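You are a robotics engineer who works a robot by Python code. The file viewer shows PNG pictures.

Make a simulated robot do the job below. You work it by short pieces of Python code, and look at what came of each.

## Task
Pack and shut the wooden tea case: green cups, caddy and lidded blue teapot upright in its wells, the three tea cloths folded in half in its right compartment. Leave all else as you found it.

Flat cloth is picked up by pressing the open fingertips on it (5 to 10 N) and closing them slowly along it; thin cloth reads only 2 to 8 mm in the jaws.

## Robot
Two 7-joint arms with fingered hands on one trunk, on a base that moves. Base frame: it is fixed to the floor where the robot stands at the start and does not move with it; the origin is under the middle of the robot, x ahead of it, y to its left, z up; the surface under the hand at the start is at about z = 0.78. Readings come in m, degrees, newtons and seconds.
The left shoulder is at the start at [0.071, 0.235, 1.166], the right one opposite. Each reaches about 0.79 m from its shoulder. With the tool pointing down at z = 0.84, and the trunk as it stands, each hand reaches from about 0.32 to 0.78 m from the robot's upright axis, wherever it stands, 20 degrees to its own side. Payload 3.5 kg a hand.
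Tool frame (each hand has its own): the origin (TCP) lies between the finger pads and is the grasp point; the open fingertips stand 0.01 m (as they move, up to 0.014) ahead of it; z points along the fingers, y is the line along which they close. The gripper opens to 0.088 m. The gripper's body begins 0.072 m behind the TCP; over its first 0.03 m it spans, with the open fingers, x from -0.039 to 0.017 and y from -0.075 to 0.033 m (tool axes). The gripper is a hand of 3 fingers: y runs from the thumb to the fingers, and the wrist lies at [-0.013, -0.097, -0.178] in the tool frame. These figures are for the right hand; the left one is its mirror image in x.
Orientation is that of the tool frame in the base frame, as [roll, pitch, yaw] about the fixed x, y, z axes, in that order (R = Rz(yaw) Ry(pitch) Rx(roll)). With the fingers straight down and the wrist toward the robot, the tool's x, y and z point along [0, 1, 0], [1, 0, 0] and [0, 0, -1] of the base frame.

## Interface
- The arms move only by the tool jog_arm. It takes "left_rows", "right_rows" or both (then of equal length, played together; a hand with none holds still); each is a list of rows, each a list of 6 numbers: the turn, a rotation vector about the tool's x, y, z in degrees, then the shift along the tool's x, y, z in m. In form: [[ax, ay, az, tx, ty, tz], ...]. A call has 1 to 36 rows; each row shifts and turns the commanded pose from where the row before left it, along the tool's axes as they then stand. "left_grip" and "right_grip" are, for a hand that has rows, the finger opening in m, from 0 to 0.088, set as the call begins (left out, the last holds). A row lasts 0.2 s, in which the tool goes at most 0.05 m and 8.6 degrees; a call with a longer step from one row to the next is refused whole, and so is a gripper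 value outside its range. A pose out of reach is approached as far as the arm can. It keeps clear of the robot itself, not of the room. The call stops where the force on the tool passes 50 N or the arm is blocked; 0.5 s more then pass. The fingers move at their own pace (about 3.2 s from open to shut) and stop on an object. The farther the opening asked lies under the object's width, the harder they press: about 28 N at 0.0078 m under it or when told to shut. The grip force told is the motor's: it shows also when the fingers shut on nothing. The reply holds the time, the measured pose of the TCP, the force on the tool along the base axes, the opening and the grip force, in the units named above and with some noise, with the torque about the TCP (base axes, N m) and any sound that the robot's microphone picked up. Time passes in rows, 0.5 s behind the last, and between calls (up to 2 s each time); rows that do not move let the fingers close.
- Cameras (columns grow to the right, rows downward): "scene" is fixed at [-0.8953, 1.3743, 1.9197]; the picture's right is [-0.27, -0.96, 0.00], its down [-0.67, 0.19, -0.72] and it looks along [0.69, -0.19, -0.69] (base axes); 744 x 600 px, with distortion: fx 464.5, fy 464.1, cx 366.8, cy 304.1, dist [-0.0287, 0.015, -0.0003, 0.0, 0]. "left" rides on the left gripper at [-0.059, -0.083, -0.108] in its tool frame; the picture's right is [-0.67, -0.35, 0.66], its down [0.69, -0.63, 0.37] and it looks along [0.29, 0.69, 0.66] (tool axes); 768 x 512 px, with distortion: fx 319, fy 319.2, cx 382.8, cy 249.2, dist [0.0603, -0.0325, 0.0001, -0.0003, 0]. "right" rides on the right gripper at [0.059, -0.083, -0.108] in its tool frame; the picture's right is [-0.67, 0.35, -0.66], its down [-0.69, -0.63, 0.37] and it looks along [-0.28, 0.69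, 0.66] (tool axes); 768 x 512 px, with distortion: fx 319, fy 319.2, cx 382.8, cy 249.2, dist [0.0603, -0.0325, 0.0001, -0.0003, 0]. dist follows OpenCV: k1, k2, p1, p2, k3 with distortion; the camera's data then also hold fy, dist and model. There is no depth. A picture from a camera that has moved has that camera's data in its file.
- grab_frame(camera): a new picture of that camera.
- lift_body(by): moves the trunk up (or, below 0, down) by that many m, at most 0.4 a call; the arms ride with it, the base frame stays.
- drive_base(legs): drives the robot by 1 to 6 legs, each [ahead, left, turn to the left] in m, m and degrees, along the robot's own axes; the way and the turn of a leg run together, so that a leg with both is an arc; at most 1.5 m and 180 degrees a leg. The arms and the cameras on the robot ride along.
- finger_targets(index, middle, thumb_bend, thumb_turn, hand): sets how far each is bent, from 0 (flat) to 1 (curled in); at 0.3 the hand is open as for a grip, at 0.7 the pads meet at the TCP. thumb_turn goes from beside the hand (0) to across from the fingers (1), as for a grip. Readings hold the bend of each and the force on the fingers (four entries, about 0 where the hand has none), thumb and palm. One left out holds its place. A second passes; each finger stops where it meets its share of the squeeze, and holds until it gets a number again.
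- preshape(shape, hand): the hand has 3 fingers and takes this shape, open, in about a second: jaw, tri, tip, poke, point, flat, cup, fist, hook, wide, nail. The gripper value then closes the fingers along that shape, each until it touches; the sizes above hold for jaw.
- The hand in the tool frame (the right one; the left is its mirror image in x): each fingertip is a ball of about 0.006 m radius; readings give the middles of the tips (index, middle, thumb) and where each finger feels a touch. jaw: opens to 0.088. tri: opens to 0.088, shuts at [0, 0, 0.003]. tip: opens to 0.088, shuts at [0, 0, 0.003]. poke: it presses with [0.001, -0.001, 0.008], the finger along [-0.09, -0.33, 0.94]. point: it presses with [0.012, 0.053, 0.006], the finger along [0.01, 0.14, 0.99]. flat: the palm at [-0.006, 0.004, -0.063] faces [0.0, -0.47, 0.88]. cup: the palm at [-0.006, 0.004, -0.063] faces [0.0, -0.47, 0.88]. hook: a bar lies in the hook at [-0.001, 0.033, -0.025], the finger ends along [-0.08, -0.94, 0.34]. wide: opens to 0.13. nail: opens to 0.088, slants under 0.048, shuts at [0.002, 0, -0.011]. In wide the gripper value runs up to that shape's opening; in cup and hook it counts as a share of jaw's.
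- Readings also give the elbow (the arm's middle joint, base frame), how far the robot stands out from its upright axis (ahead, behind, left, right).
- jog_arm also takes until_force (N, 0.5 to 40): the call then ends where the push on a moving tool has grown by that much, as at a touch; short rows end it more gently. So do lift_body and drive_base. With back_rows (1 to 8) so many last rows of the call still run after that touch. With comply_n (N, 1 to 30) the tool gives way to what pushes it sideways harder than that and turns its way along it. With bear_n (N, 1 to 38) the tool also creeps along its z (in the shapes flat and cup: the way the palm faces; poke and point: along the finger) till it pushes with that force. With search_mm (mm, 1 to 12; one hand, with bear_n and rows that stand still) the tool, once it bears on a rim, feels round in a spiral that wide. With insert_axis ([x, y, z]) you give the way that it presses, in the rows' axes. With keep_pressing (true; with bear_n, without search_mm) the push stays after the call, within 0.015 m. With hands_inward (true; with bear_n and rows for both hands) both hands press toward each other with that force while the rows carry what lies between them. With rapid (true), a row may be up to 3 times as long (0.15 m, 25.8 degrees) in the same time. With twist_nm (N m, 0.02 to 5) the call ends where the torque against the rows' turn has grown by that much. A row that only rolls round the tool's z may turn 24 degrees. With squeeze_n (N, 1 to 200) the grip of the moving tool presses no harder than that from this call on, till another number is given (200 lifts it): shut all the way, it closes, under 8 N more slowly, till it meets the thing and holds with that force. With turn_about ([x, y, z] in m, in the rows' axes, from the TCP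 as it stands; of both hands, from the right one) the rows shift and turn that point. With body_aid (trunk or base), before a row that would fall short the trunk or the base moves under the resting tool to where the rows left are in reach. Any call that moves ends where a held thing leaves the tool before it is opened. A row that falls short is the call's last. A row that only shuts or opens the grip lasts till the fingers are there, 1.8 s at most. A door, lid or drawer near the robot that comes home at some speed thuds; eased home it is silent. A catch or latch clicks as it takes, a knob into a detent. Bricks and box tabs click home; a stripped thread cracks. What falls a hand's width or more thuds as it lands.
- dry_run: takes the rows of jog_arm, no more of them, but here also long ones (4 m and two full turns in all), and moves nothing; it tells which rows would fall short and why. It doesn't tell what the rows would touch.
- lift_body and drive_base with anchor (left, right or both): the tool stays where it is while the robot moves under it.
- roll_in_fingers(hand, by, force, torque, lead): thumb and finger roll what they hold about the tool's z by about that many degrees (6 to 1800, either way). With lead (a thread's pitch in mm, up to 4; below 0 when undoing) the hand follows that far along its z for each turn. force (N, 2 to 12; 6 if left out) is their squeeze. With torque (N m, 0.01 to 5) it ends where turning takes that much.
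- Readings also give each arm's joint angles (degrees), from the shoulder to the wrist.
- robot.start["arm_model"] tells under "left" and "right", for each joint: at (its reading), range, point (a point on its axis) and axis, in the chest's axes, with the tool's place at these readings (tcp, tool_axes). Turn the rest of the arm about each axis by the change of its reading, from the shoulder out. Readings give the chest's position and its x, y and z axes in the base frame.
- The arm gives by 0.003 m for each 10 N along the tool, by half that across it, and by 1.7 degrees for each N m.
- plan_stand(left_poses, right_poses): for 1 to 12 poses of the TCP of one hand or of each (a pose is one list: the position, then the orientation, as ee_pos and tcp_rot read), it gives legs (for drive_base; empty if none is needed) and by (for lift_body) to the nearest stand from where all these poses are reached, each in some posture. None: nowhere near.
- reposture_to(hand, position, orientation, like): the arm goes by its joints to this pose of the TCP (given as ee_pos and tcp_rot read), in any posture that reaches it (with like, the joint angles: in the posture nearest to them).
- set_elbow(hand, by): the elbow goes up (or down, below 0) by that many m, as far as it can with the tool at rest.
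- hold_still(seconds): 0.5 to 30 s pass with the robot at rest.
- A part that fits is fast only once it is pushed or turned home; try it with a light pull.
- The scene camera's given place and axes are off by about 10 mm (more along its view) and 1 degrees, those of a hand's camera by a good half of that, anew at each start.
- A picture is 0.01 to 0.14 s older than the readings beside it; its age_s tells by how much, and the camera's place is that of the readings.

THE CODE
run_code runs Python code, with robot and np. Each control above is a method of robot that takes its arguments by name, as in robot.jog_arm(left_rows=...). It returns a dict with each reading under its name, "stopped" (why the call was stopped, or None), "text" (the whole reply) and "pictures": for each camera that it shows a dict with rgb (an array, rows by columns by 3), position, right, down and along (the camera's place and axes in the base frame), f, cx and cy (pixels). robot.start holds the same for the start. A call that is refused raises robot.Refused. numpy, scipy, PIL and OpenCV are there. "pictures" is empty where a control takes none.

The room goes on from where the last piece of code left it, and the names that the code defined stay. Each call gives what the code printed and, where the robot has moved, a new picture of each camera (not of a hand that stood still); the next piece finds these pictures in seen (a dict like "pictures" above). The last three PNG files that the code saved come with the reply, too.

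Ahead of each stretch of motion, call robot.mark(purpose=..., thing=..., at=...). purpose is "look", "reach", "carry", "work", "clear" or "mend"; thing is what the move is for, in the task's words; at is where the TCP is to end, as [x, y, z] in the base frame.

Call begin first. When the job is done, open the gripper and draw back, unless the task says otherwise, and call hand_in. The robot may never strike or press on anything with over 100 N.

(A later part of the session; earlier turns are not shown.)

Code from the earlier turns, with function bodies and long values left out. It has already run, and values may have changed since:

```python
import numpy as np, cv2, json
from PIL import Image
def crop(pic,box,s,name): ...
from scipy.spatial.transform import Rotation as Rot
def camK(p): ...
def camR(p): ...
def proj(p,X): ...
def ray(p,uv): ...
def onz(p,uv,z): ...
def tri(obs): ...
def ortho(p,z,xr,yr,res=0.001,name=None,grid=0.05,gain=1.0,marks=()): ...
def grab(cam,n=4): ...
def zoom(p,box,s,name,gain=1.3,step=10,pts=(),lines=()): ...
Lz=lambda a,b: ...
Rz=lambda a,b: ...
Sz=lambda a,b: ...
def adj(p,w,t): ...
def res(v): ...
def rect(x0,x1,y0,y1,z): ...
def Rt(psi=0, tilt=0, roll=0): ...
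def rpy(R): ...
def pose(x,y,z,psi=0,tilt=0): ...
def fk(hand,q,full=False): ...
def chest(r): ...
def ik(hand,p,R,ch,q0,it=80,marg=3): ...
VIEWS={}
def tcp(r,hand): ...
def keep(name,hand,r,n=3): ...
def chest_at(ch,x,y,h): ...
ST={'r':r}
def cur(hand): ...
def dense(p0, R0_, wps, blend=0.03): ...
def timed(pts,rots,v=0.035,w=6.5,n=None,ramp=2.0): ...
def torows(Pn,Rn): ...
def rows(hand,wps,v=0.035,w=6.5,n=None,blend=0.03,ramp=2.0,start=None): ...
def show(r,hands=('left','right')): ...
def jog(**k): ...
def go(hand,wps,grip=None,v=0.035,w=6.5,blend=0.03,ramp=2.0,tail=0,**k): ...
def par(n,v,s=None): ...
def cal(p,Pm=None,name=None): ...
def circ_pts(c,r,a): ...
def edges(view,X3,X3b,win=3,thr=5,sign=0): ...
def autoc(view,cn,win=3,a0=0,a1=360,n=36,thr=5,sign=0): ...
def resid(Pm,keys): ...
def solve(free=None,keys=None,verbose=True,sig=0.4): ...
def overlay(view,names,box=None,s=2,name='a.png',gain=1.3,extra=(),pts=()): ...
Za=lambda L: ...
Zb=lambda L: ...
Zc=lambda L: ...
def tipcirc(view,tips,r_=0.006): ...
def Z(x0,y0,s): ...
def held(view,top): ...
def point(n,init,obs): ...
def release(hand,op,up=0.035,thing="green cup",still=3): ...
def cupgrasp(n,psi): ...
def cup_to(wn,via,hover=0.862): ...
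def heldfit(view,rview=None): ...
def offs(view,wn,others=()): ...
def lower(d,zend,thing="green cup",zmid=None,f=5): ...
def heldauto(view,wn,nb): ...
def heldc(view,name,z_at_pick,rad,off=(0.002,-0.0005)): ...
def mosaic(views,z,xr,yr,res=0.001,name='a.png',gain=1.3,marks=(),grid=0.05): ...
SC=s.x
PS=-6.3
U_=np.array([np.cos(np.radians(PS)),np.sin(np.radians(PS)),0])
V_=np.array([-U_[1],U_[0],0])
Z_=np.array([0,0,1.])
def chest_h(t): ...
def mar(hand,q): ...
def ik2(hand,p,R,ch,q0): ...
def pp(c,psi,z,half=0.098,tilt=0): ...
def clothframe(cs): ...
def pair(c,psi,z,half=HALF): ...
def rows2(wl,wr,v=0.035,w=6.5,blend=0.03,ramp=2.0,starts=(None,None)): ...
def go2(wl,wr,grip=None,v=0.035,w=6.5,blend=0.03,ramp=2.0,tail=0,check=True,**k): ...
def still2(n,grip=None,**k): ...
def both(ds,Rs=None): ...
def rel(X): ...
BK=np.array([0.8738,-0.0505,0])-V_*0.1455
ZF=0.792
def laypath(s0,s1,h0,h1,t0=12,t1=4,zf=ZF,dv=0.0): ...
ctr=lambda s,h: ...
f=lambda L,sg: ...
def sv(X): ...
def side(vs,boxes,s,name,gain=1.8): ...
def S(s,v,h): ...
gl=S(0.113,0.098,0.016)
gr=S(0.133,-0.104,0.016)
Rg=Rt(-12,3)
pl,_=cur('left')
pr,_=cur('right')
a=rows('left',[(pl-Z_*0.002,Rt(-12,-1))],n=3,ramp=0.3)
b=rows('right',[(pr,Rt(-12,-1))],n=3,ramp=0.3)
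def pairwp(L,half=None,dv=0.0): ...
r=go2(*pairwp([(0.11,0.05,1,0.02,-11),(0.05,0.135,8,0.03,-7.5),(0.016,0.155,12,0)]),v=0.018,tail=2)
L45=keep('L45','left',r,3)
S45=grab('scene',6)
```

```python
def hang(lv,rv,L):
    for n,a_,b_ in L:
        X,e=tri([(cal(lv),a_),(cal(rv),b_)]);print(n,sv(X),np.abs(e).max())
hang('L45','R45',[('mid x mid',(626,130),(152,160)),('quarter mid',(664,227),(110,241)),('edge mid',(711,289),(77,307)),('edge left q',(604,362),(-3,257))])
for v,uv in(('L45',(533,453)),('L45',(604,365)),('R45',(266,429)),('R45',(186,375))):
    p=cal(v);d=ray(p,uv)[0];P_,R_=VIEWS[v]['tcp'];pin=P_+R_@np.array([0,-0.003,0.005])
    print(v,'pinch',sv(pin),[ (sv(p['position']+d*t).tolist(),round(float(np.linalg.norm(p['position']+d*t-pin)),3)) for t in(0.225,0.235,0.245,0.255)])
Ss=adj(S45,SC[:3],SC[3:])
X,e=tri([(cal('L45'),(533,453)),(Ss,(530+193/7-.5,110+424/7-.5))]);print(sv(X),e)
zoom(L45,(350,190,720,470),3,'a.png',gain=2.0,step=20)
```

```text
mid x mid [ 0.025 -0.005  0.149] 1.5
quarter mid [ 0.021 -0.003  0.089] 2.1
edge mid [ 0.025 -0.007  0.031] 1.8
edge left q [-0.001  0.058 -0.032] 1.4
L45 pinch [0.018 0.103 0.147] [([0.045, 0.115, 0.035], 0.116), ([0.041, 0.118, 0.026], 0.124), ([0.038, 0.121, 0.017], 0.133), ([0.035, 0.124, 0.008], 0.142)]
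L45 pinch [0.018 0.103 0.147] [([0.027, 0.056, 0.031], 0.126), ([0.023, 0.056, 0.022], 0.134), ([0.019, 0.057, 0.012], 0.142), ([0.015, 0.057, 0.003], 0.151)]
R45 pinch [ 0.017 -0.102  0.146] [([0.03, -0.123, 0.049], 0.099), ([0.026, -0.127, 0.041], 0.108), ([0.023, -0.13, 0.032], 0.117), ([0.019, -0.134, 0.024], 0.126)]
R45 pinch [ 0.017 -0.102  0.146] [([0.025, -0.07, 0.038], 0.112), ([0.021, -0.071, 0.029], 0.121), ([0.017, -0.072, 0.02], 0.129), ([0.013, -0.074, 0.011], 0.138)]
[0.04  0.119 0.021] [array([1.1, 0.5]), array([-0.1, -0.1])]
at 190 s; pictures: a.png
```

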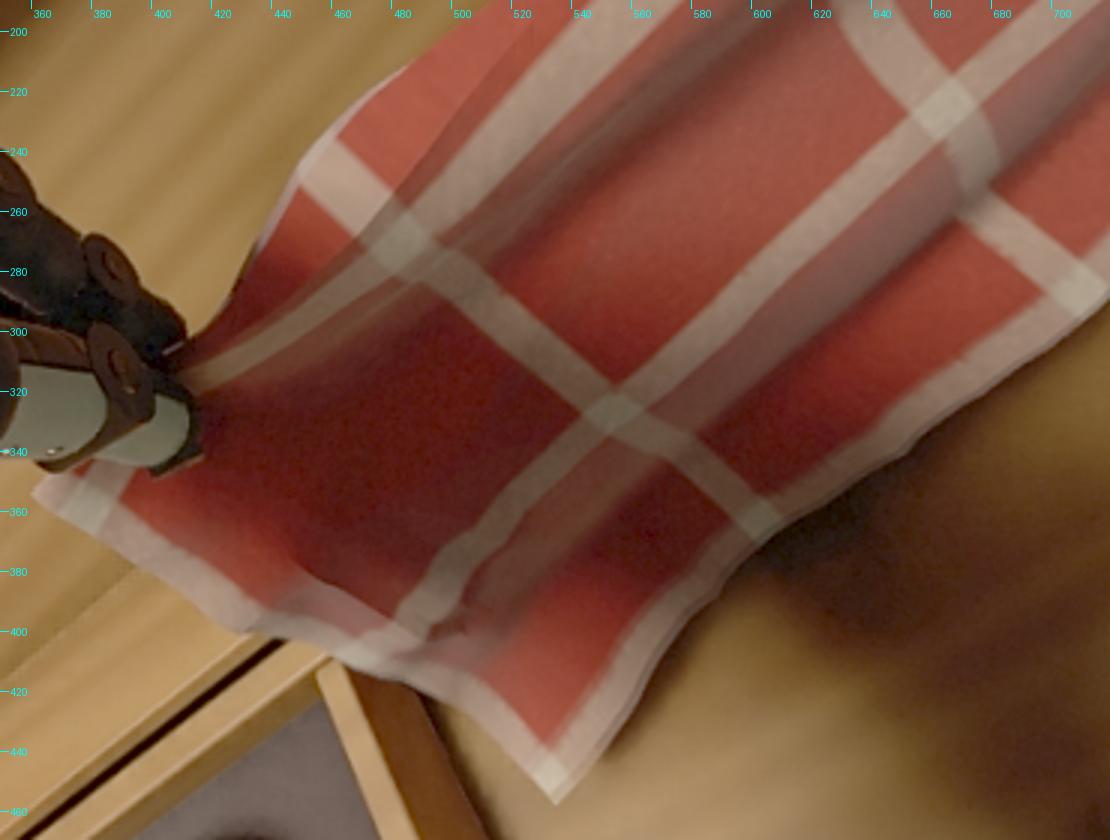

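```python
def wipe_path(zadd=0.0,s_end=0.04):
    return [(0.17,0.107,3,0.025),(0.125,0.083,5,0.03),(0.085,0.058+zadd,7,0.03),(s_end,0.021+zadd,9,0)]
W1=pairwp([(0.06,0.178,10,0.03),(0.215,0.178,2,0.025),(0.228,0.135,0,0)])
W2=pairwp(wipe_path())
a,b=rows2(*W1,v=0.03);a2,b2=rows2(*W2,v=0.014,starts=(W1[0][-1][:2],W1[1][-1][:2]))
print(len(a),len(a2));print(robot.dry_run(left_rows=a+a2,right_rows=b+b2)['text'])
chn=chest(ST['r'])
for h,w_ in zip(('left','right'),W2):
    q,e,el=ik2(h,w_[-1][0],w_[-1][1],chn,np.array(ST['r'][h+'_joint angles']));print(h,q.round(),e)
```

```text
11 18
every row is in reach
left fingertips at the last pose, as now bent (base frame): [[0.832, -0.096, 0.809], [0.832, -0.08, 0.809], [0.822, -0.089, 0.808]]
right fingertips at the last pose, as now bent (base frame): [[0.809, -0.287, 0.81], [0.808, -0.298, 0.81], [0.8, -0.292, 0.808]]
left [ 82.   4. -80.  17.  61. -40.  64.] 4.2143574871378995e-05
right [ 65.  25. -49.  46.  43. -50.  55.] 4.749381747509703e-08
at 190 s; pictures: scene
```

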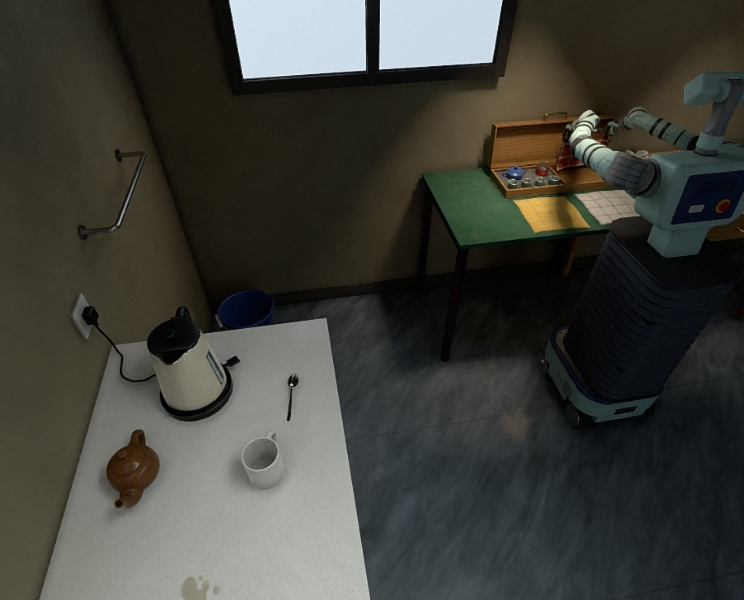

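```python
def wipe_path(zadd=0.0,s_end=0.04):
    return [(0.17,0.107,3,0.025),(0.125,0.083,6,0.03),(0.085,0.058+zadd,9,0.03),(s_end,0.021+zadd,11,0)]
robot.mark(purpose="mend",thing="red tea cloth",at=list(S(0.04,0.103,0.021)))
r=go2(*W1,v=0.03,tail=1)
L46=keep('L46','left',r,2);R46=keep('R46','right',r,2)
r=go2(*pairwp(wipe_path()),v=0.014)
L47=keep('L47','left',r,3);R47=keep('R47','right',r,3)
Image.fromarray(np.concatenate([L46['rgb'],R46['rgb']],1)).save('a.png')
mosaic(['L47','R47'],0.796,(0.64,0.90),(-0.37,0.0),res=0.0004,name='c.png',grid=0.02,gain=1.8)
```

```text
t 193.8 stopped: None
left pos [0.6422, -0.0692, 0.9272] rot [-179.8, -0.1, 83.7] F [-2.0, 0.5, 1.8] T [0.04, -0.13, -0.08] open 0.0 gf 19.8 ff [0.1, 0.0, 0.1, 0.1, 0.0, 0.1] q [71.7, 33.8, -59.1, 102.6, 72.3, -110.0, 110.2] el [0.488, 0.234, 1.07]
right pos [0.6193, -0.2723, 0.9277] rot [-179.9, -0.3, 83.9] F [0.9, 2.8, -0.5] T [-0.14, 0.13, -0.06] open 0.0 gf 19.6 ff [0.0, 0.0, 0.0, 0.0, 0.0, 0.0] q [55.3, 50.6, -43.0, 112.8, 71.4, -103.5, 92.5] el [0.342, -0.493, 1.048]
  >> left joints allow a turn about the tool's z of: [160.0, -40.0]
  >> right joints allow a turn about the tool's z of: [50.0, -150.0]
t 199.1 stopped: None
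left pos [0.8293, -0.0894, 0.8125] rot [168.9, 0.0, 83.8] F [-2.4, -0.5, 0.4] T [0.19, -0.27, -0.15] open 0.0 gf 19.9 ff [0.0, 0.0, 0.0, 0.0, 0.0, 0.0] q [77.0, 8.2, -65.3, 28.9, 41.3, -46.9, 71.2] el [0.474, 0.098, 1.055]
right pos [0.8077, -0.2924, 0.8125] rot [169.1, 0.2, 83.8] F [-0.6, 0.4, -0.8] T [0.09, -0.14, 0.16] open 0.0 gf 19.7 ff [0.0, 0.0, 0.0, 0.0, 0.0, 0.0] q [64.3, 26.7, -50.0, 49.9, 39.9, -50.0, 58.6] el [0.406, -0.377, 1.025]
  >> left joints allow a turn about the tool's z of: [20.0, -10.0]
  >> right joints allow a turn about the tool's z of: [40.0, -20.0]
at 199 s; pictures: scene, right, left, a.png, c.png
```

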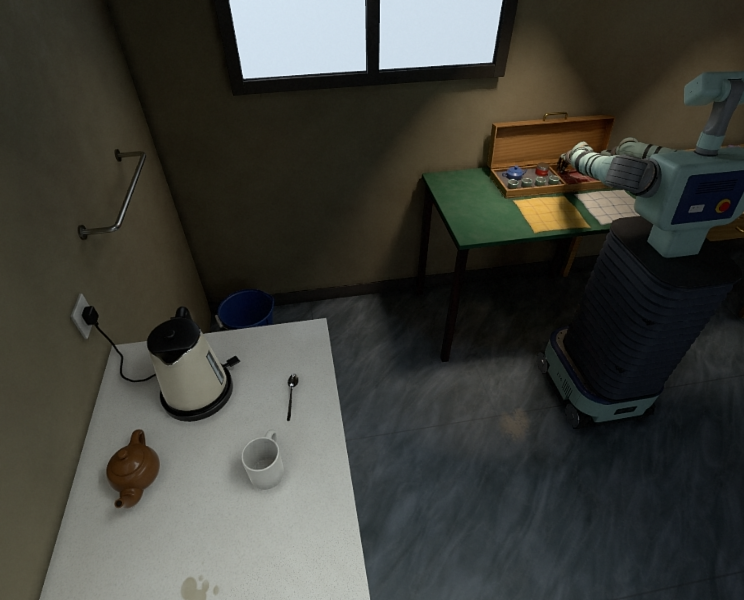

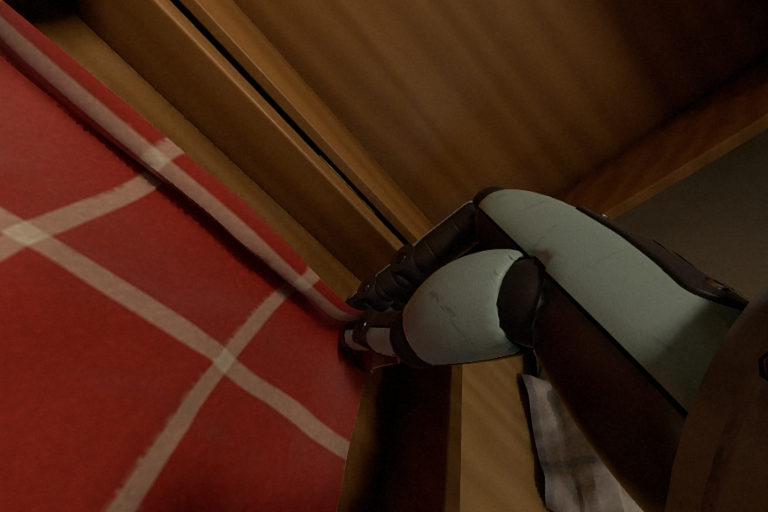

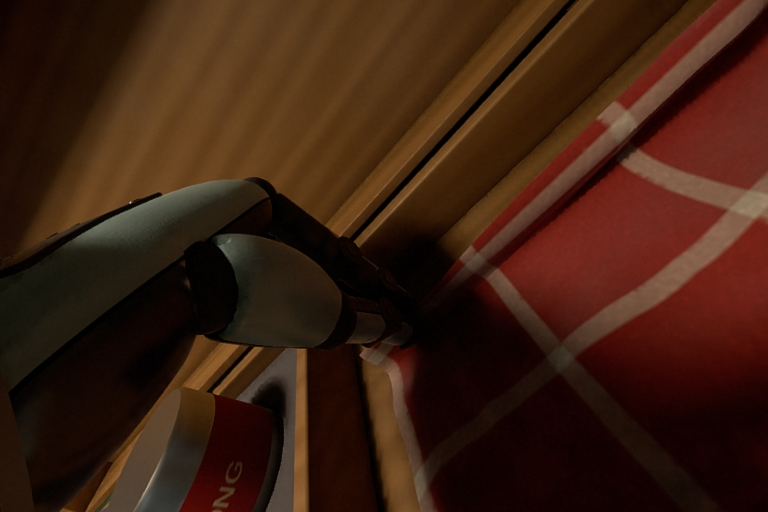

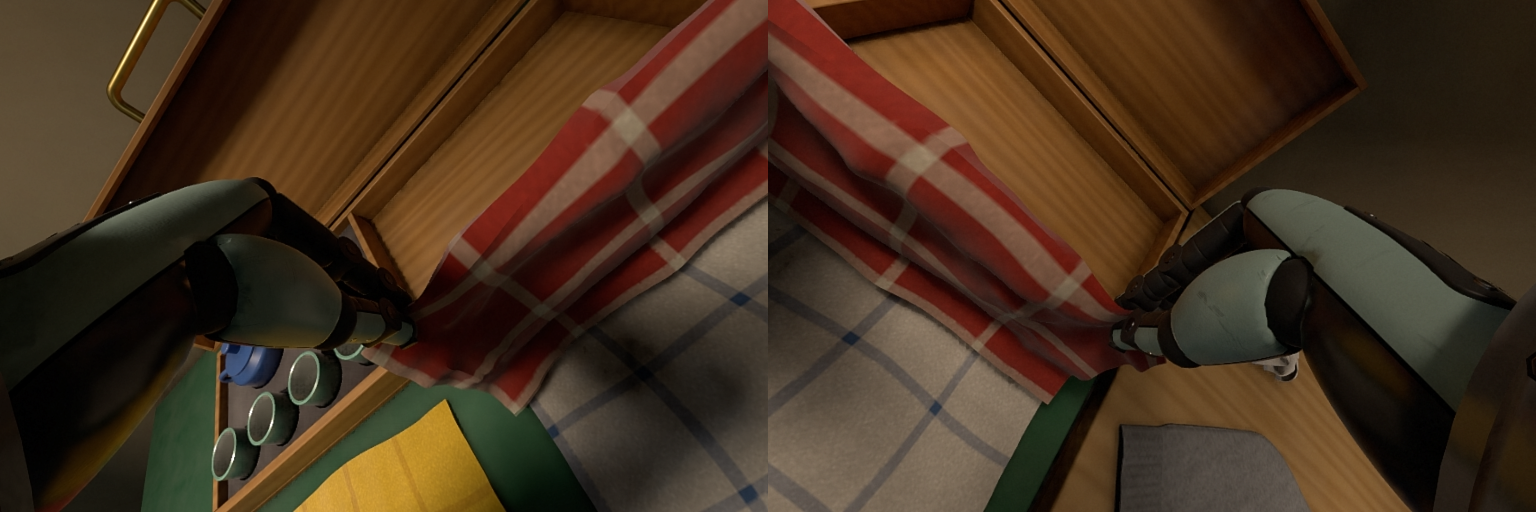

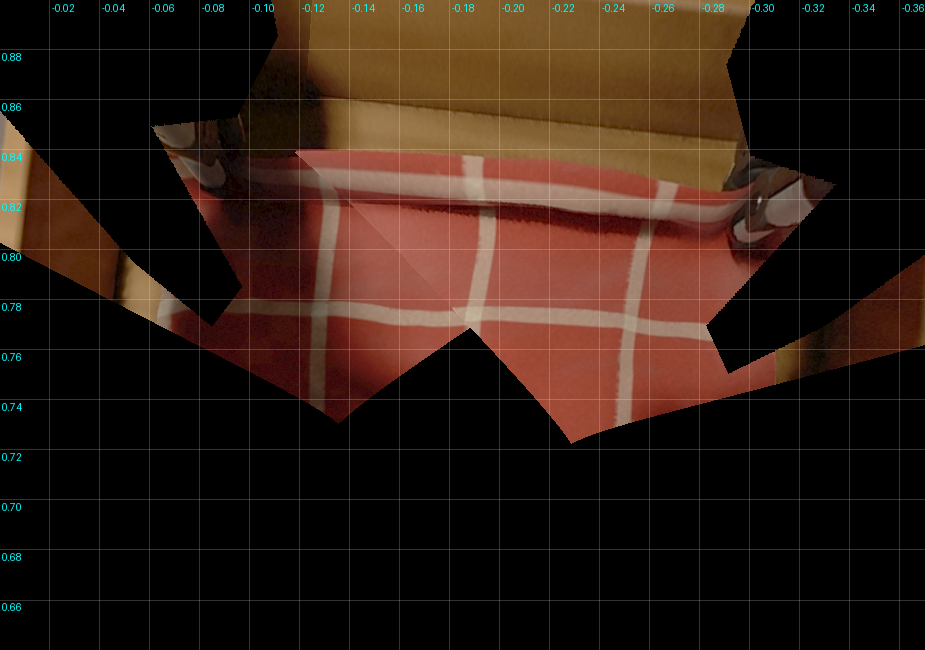

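```python
pl,_=cur('left');robot.mark(purpose="clear",thing="red tea cloth",at=list(pl+Z_*0.035))
a,b=rows2(*both([Z_*0.035]),v=0.015,ramp=1)
r=jog(left_rows=[[0]*6]*6+a,right_rows=[[0]*6]*6+b,left_grip=0.028,right_grip=0.028)
L48=keep('L48','left',r,3);R48=keep('R48','right',r,3)
```

```text
t 202.2 stopped: None
left pos [0.8294, -0.089, 0.8479] rot [168.9, 0.0, 83.8] F [-0.6, 0.3, 0.3] T [0.13, 0.06, -0.24] open 0.0274 gf 0.0 ff [0.1, 0.0, 0.0, 0.1, 0.0, 0.0] q [77.4, 13.4, -62.7, 40.0, 43.1, -55.8, 73.8] el [0.484, 0.122, 1.064]
right pos [0.8071, -0.2928, 0.8475] rot [169.1, 0.2, 83.8] F [0.2, -1.1, -1.3] T [0.32, 0.06, 0.12] open 0.0292 gf 0.1 ff [0.1, 0.0, 0.0, 0.1, 0.0, 0.0] q [65.7, 30.2, -49.9, 56.5, 43.9, -56.3, 60.7] el [0.407, -0.392, 1.038]
  >> left joints allow a turn about the tool's z of: [20.0, -20.0]
  >> right joints allow a turn about the tool's z of: [50.0, -50.0]
at 202 s; pictures: scene, right, left
```

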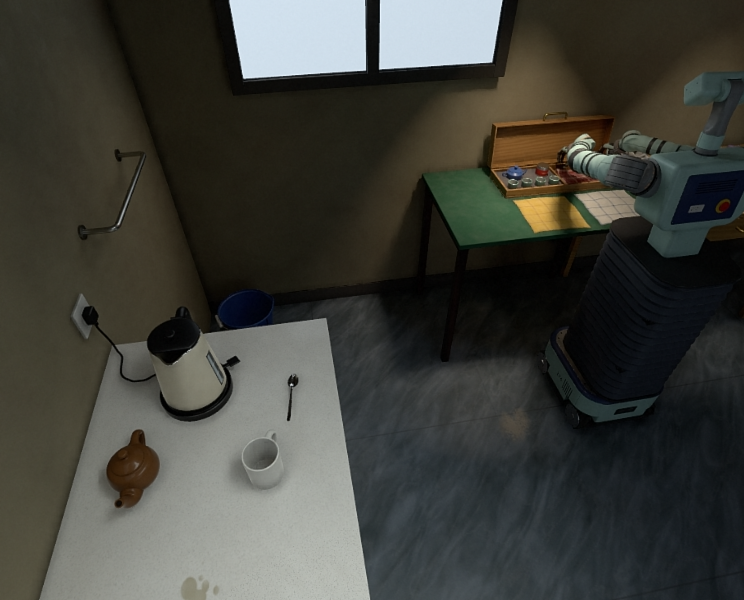

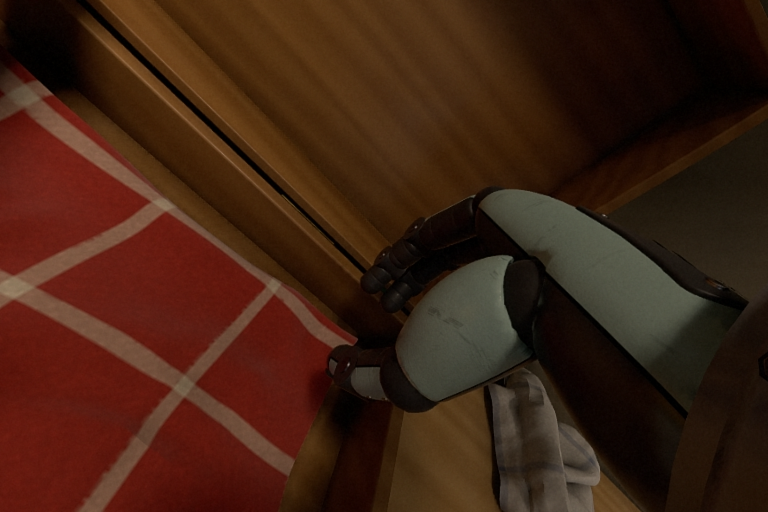

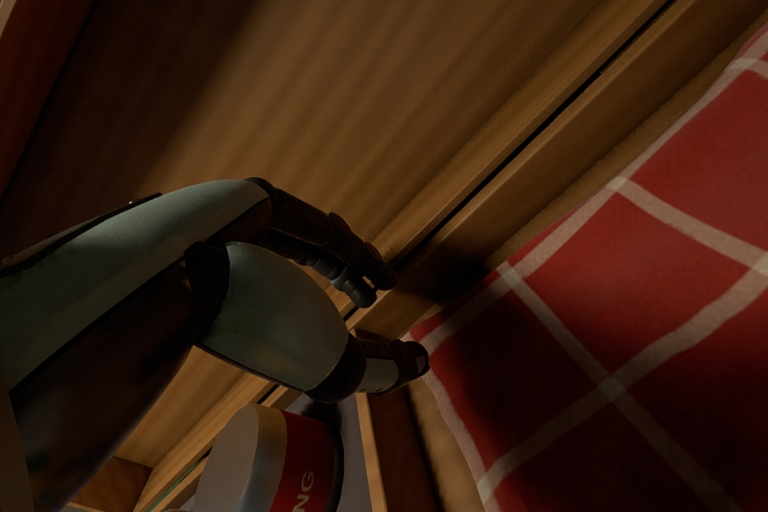

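```python
gl=np.array([0.5325,-0.067,0.797]);gr=np.array([0.5025,-0.271,0.797]);psi=-8.0
robot.mark(purpose="reach",thing="white tea cloth",at=list(gl))
r=go2(*pairwp([(0.20,0.095,2,0)]),grip=0.04,v=0.035,ramp=1.5)
L49=keep('L49','left',r,4);R49=keep('R49','right',r,4)
mosaic(['L49'],0.794,(0.64,0.90),(-0.37,0.0),res=0.0004,name='a.png',grid=0.02,gain=1.6)
mosaic(['R49'],0.794,(0.64,0.90),(-0.37,0.0),res=0.0004,name='b.png',grid=0.02,gain=1.6)
```

```text
t 204.6 stopped: None
left pos [0.6701, -0.0712, 0.887] rot [178.0, -0.2, 83.7] F [-2.3, 0.7, -0.1] T [0.06, -0.28, -0.14] open 0.0375 gf 0.0 ff [0.0, 0.1, 0.0, 0.0, 0.1, 0.0] q [68.6, 31.3, -60.9, 95.1, 61.4, -100.0, 103.3] el [0.481, 0.227, 1.049]
right pos [0.6474, -0.2748, 0.8875] rot [177.9, 0.0, 83.6] F [0.2, 1.3, -1.1] T [0.06, 0.02, -0.15] open 0.0393 gf 0.1 ff [0.1, 0.0, 0.0, 0.0, 0.0, 0.0] q [52.7, 46.6, -44.7, 105.2, 60.3, -94.3, 86.2] el [0.342, -0.479, 1.025]
  >> left joints allow a turn about the tool's z of: [130.0, -80.0]
  >> right joints allow a turn about the tool's z of: [60.0, -170.0]
at 205 s; pictures: scene, right, left, a.png, b.png
```

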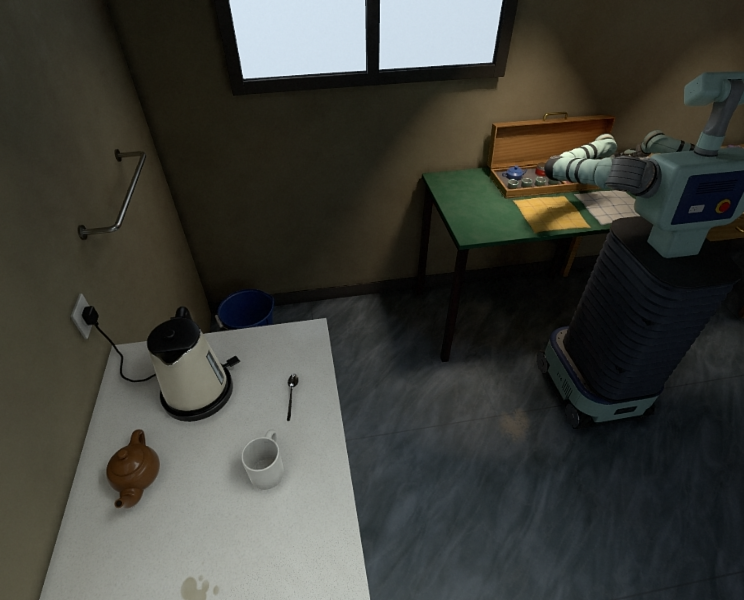

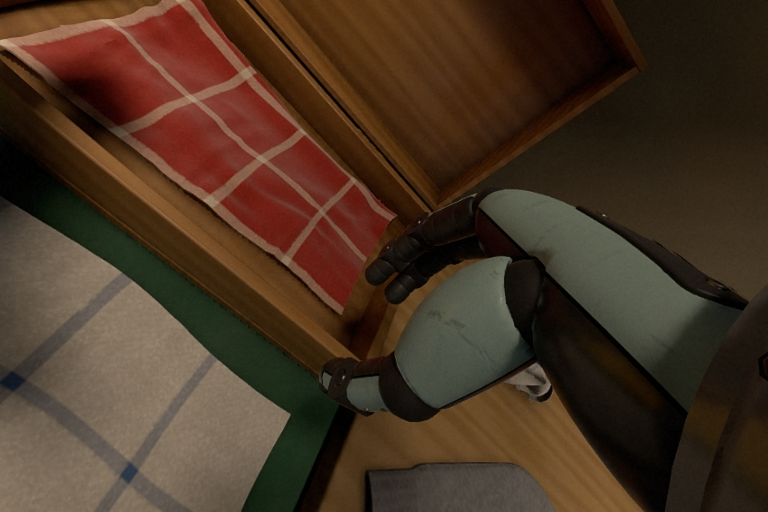

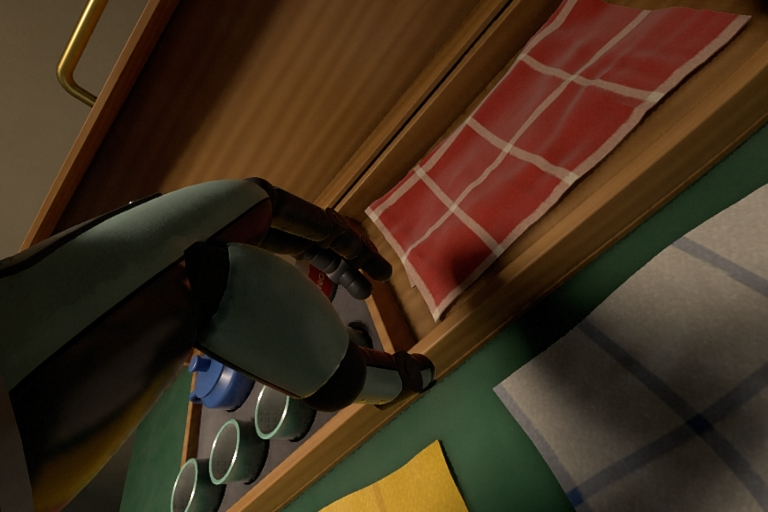

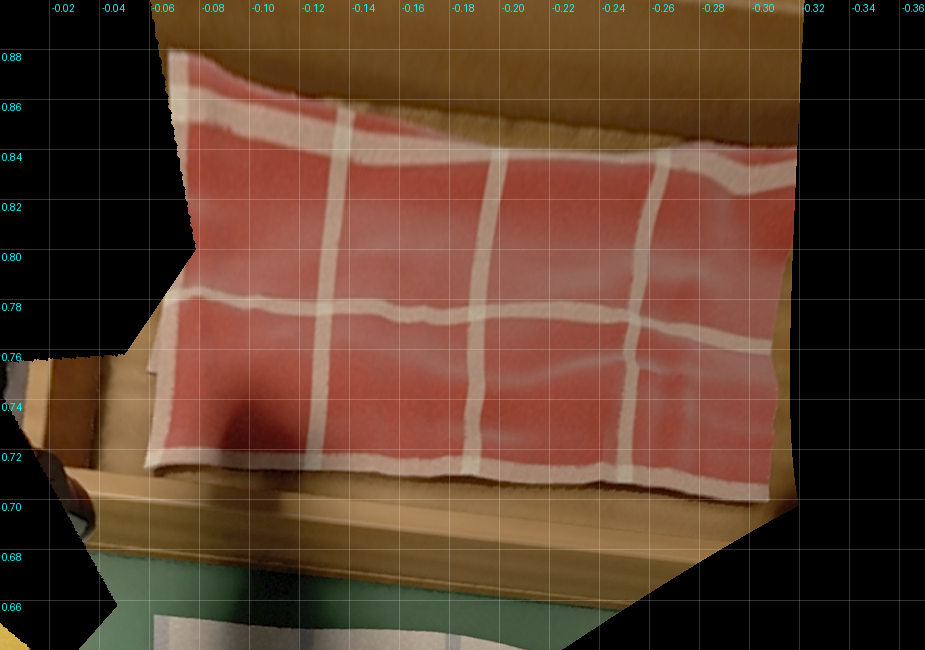

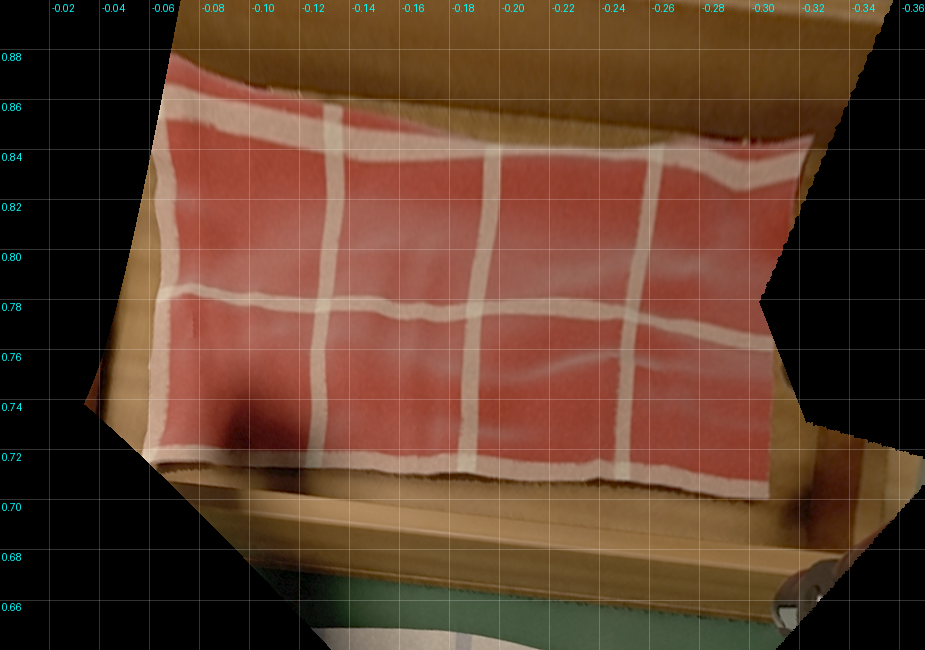

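```python
print('corners: lower-left',sv(onz(cal('L49'),(413,287),0.7925)[0]),'upper-left',sv(onz(cal('L49'),(434,322),0.794)[0]))
Rg=Rt(PS,11)
robot.mark(purpose="mend",thing="red tea cloth",at=list(S(0.039,0.097,0.011)))
r=go2([(S(0.08,0.097,0.06),Rg,0.03),(S(0.068,0.097,0.015),Rg)],[(S(0.075,-0.097,0.06),Rg,0.03),(S(0.063,-0.097,0.015),Rg)],grip=0.006,v=0.03)
r=still2(4,bear_n=4)
pl,_=cur('left');pr,_=cur('right')
a,b=rows2([(pl+U_*0.029,None)],[(pr+U_*0.024,None)],v=0.006,ramp=1)
print(robot.dry_run(left_rows=a,right_rows=b)['text'])
L50=keep('L50','left',r,2);R50=keep('R50','right',r,2)
```

```text
corners: lower-left [0.12  0.123 0.   ] upper-left [0.159 0.122 0.002]
t 206.7 stopped: None
left pos [0.8019, -0.0919, 0.8074] rot [169.0, -0.1, 83.7] F [-0.9, -0.6, 0.0] T [0.33, 0.03, 0.04] open 0.0055 gf 0.0 ff [0.0, 0.1, 0.1, 0.0, 0.1, 0.1] q [72.6, 14.1, -65.6, 46.1, 37.9, -57.0, 81.5] el [0.477, 0.134, 1.039]
right pos [0.7848, -0.2847, 0.8066] rot [169.1, 0.2, 83.7] F [0.8, 1.6, 0.9] T [-0.21, 0.31, -0.12] open 0.0069 gf 0.1 ff [0.1, 0.0, 0.1, 0.1, 0.0, 0.0] q [60.2, 29.3, -49.7, 59.9, 37.3, -55.5, 64.9] el [0.391, -0.394, 1.011]
  >> left joints allow a turn about the tool's z of: [30.0, -30.0]
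  >> right joints allow a turn about the tool's z of: [60.0, -20.0]
t 207.7 stopped: None
left pos [0.8026, -0.0918, 0.8031] rot [169.0, -0.1, 83.7] F [-1.2, -0.4, 2.8] T [0.13, -0.02, 0.04] open 0.0057 gf 0.1 ff [0.1, 0.0, 0.0, 0.0, 0.1, 0.1] q [72.7, 13.2, -65.8, 43.9, 37.5, -55.4, 80.7] el [0.475, 0.13, 1.038]
right pos [0.7852, -0.2849, 0.8031] rot [169.1, 0.3, 83.6] F [-0.3, 1.4, 3.7] T [-0.06, 0.22, -0.14] open 0.0069 gf 0.0 ff [0.0, 0.0, 0.0, 0.0, 0.0, 0.1] q [60.3, 28.7, -49.9, 58.5, 36.9, -54.4, 64.5] el [0.392, -0.392, 1.01]
  >> left_mean force: [-0.5, -0.32, 0.51]
  >> right_mean force: [-0.15, 0.54, 1.28]
  >> left joints allow a turn about the tool's z of: [30.0, -20.0]
  >> right joints allow a turn about the tool's z of: [60.0, -20.0]
left hand would fall short: row 6 (row 6: the arm is stretched; short by 0.004 m and 0.0 degrees; the last pose is in reach with the trunk moved by -0.1 m; with body_aid the robot looks for a place from which the rows are in reach)
left fingertips at the last pose, as now bent (base frame): [[0.84, -0.101, 0.8], [0.842, -0.087, 0.8], [0.822, -0.094, 0.797]]
right fingertips at the last pose, as now bent (base frame): [[0.819, -0.284, 0.801], [0.818, -0.298, 0.801], [0.801, -0.287, 0.798]]
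at 208 s; pictures: scene, right, left
```

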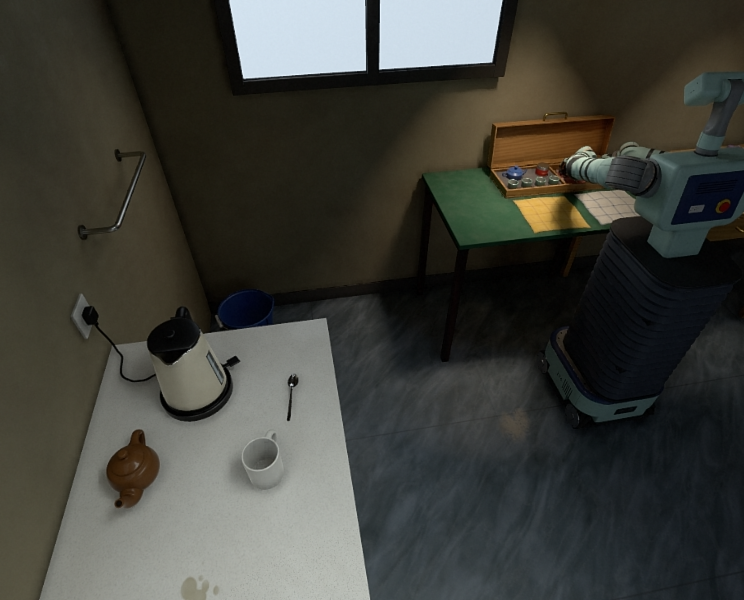

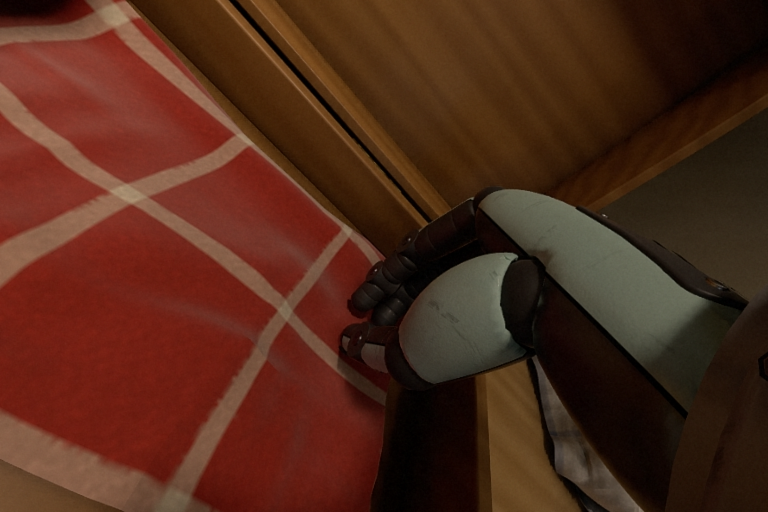

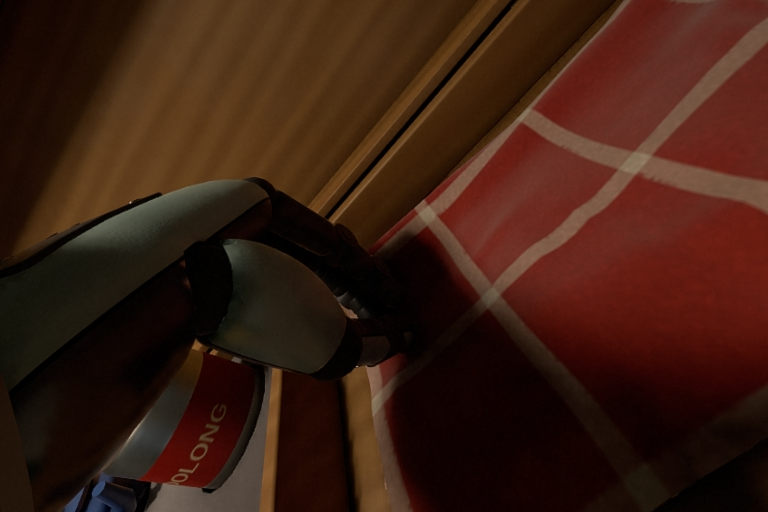

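```python
r=ST['r']
keep('Lq','left',r);keep('Rq','right',r)
Image.fromarray(np.hstack([VIEWS['Lq']['rgb'],VIEWS['Rq']['rgb']])).save('a.png')
sc=grab('scene',3);Image.fromarray(sc['rgb']).save('b.png')
pl,Rl=cur('left');pr,Rr=cur('right')
for t in (11,13,15):
    a,b=rows2([(pl+U_*0.029,Rt(PS,t))],[(pr+U_*0.024,Rt(PS,t))],v=0.006)
    print(t,len(a),robot.dry_run(left_rows=a,right_rows=b)['text'])
print(sv(pl),sv(pr))
```

```text
11 7 every row is in reach
left fingertips at the last pose, as now bent (base frame): [[0.84, -0.101, 0.801], [0.842, -0.087, 0.8], [0.822, -0.094, 0.797]]
right fingertips at the last pose, as now bent (base frame): [[0.819, -0.284, 0.801], [0.818, -0.298, 0.801], [0.801, -0.287, 0.798]]
13 7 every row is in reach
left fingertips at the last pose, as now bent (base frame): [[0.84, -0.101, 0.801], [0.842, -0.087, 0.801], [0.822, -0.094, 0.797]]
right fingertips at the last pose, as now bent (base frame): [[0.819, -0.284, 0.801], [0.818, -0.298, 0.801], [0.801, -0.287, 0.798]]
15 7 every row is in reach
left fingertips at the last pose, as now bent (base frame): [[0.84, -0.101, 0.801], [0.842, -0.087, 0.801], [0.822, -0.094, 0.796]]
right fingertips at the last pose, as now bent (base frame): [[0.819, -0.284, 0.802], [0.818, -0.298, 0.801], [0.801, -0.287, 0.798]]
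[0.066 0.097 0.011] [ 0.062 -0.097  0.011]
at 208 s; pictures: scene, a.png, b.png
```

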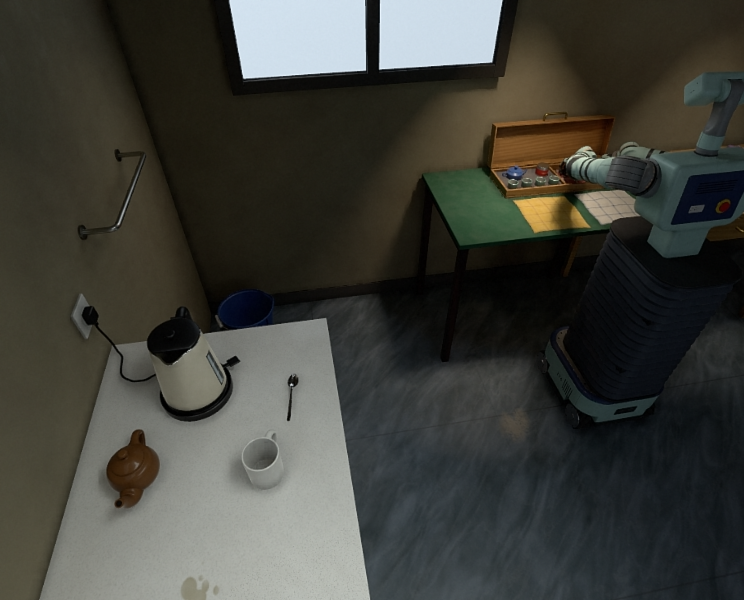

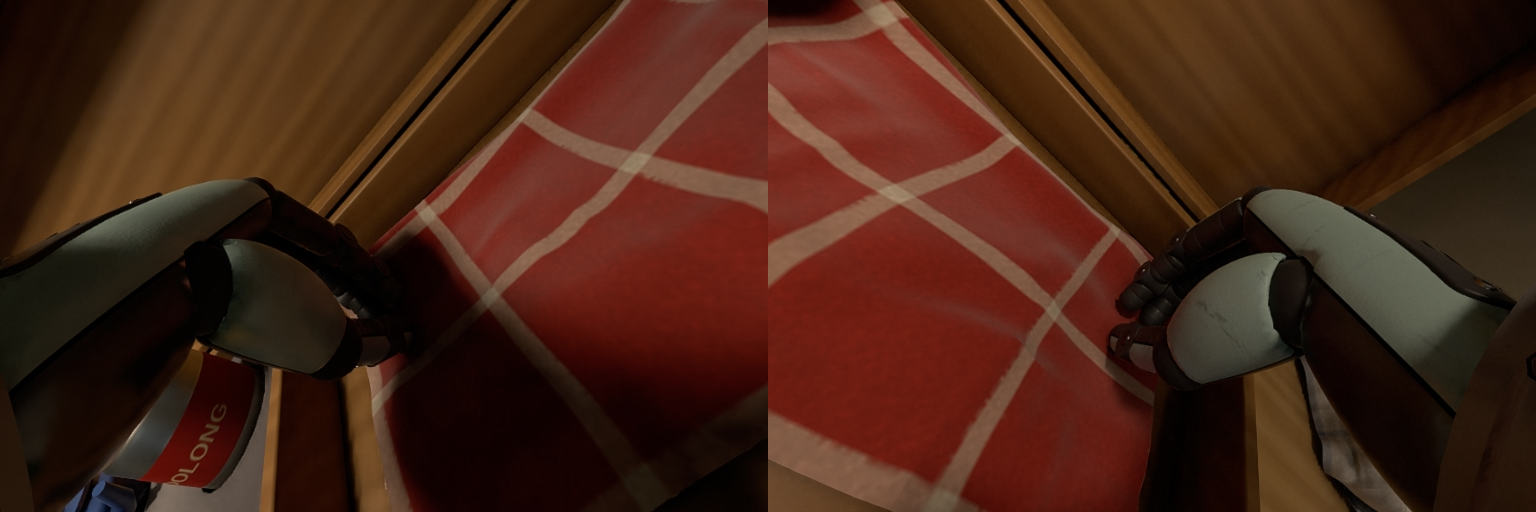

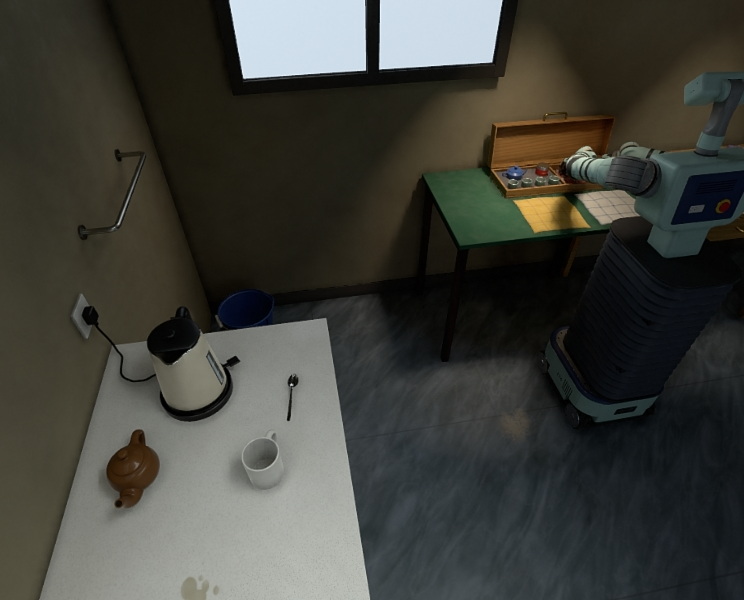

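```python
pl,Rl=cur('left');pr,Rr=cur('right')
robot.mark(purpose='mend',thing='red tea cloth',at=[float(x) for x in pl+U_*0.029])
r=go2([(pl+U_*0.029,Rt(PS,12))],[(pr+U_*0.024,Rt(PS,12))],v=0.006,bear_n=4)
show(r)
print(sv(cur('left')[0]),sv(cur('right')[0]))
```

```text
t 209.8 stopped: None
left pos [0.833, -0.0959, 0.8034] rot [167.9, 0.1, 83.7] F [-2.4, 0.4, 1.8] T [0.14, -0.18, -0.07] open 0.0057 gf 0.1 ff [0.0, 0.0, 0.0, 0.0, 0.0, 0.1] q [79.5, 0.7, -65.1, 13.3, 41.7, -37.4, 64.2] el [0.461, 0.059, 1.059]
right pos [0.8093, -0.2875, 0.8035] rot [167.9, -0.1, 83.7] F [-1.9, 1.1, 1.7] T [-0.03, -0.02, -0.05] open 0.008 gf 0.0 ff [0.0, 0.0, 0.1, 0.0, 0.0, 0.0] q [63.9, 25.5, -50.4, 48.4, 36.8, -47.5, 59.8] el [0.405, -0.371, 1.02]
  >> left joints allow a turn about the tool's z of: [10.0, 0.0]
  >> right joints allow a turn about the tool's z of: [40.0, -20.0]
t 209.8 stopped: None
left pos [0.833, -0.0959, 0.8034] rot [167.9, 0.1, 83.7] F [-2.4, 0.4, 1.8] T [0.14, -0.18, -0.07] open 0.0057 gf 0.1 ff [0.0, 0.0, 0.0, 0.0, 0.0, 0.1] q [79.5, 0.7, -65.1, 13.3, 41.7, -37.4, 64.2] el [0.461, 0.059, 1.059]
right pos [0.8093, -0.2875, 0.8035] rot [167.9, -0.1, 83.7] F [-1.9, 1.1, 1.7] T [-0.03, -0.02, -0.05] open 0.008 gf 0.0 ff [0.0, 0.0, 0.1, 0.0, 0.0, 0.0] q [63.9, 25.5, -50.4, 48.4, 36.8, -47.5, 59.8] el [0.405, -0.371, 1.02]
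  >> left joints allow a turn about the tool's z of: [10.0, 0.0]
  >> right joints allow a turn about the tool's z of: [40.0, -20.0]
[0.036 0.096 0.011] [ 0.038 -0.097  0.011]
at 210 s; pictures: scene, right, left
```

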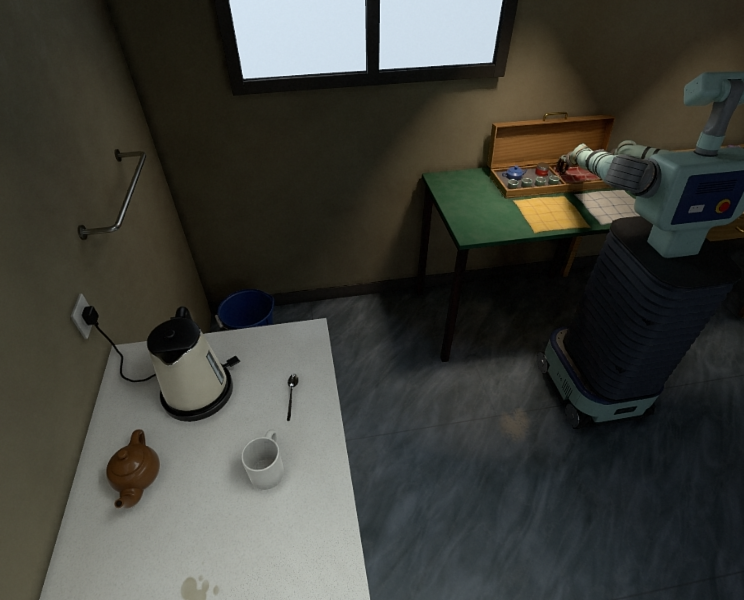

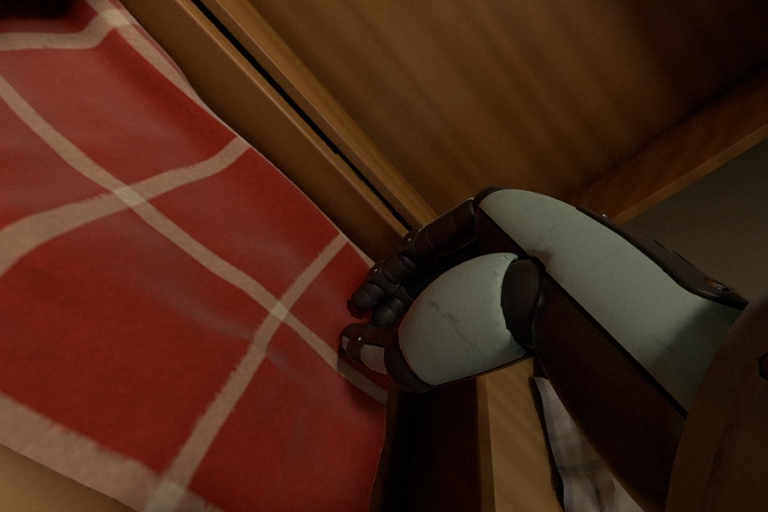

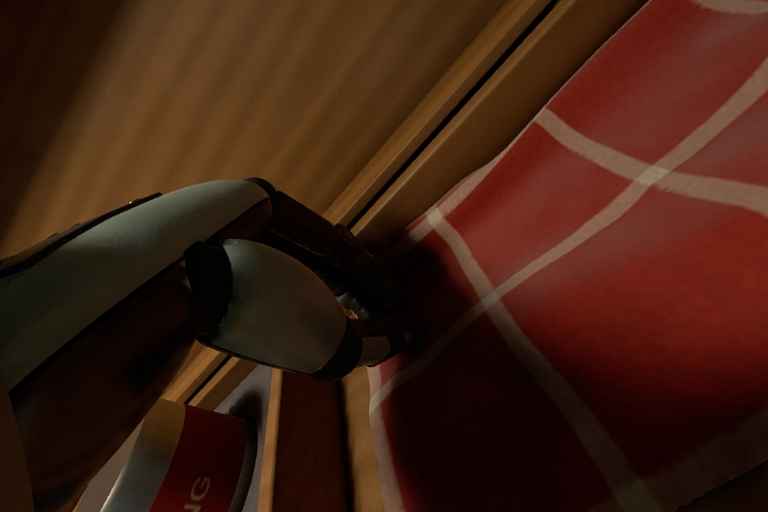

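```python
wl,wr=pairwp([(0.04,0.05,12,0.015),(0.12,0.09,7,0.04),(0.21,0.095,0,0)],half=0.102)
robot.mark(purpose='clear',thing='red tea cloth',at=[float(x) for x in wl[-1][0]])
r=go2(wl,wr,v=0.03)
keep('L60','left',r);keep('R60','right',r)
mosaic(['R60','L60'],0.795,(0.62,0.92),(-0.38,-0.02),0.0005,'a.png')
mosaic(['L60','R60'],0.795,(0.62,0.92),(-0.38,-0.02),0.0005,'b.png')
```

```text
t 212.3 stopped: None
left pos [0.6583, -0.0698, 0.8885] rot [179.9, 0.0, 83.6] F [-0.8, -0.8, 2.3] T [0.41, 0.04, -0.05] open 0.0057 gf 0.1 ff [0.0, 0.0, 0.1, 0.1, 0.1, 0.1] q [65.6, 30.1, -56.8, 96.8, 62.8, -104.5, 102.7] el [0.475, 0.227, 1.035]
right pos [0.6372, -0.274, 0.8866] rot [180.0, -0.2, 83.7] F [0.0, -0.1, 0.1] T [0.13, 0.08, -0.06] open 0.008 gf 0.1 ff [0.1, 0.0, 0.0, 0.1, 0.0, 0.1] q [51.1, 45.7, -42.4, 106.2, 62.8, -97.6, 86.0] el [0.338, -0.478, 1.018]
  >> left joints allow a turn about the tool's z of: [140.0, -50.0]
  >> right joints allow a turn about the tool's z of: [50.0, -290.0]
at 212 s; pictures: scene, right, left, a.png, b.png
```

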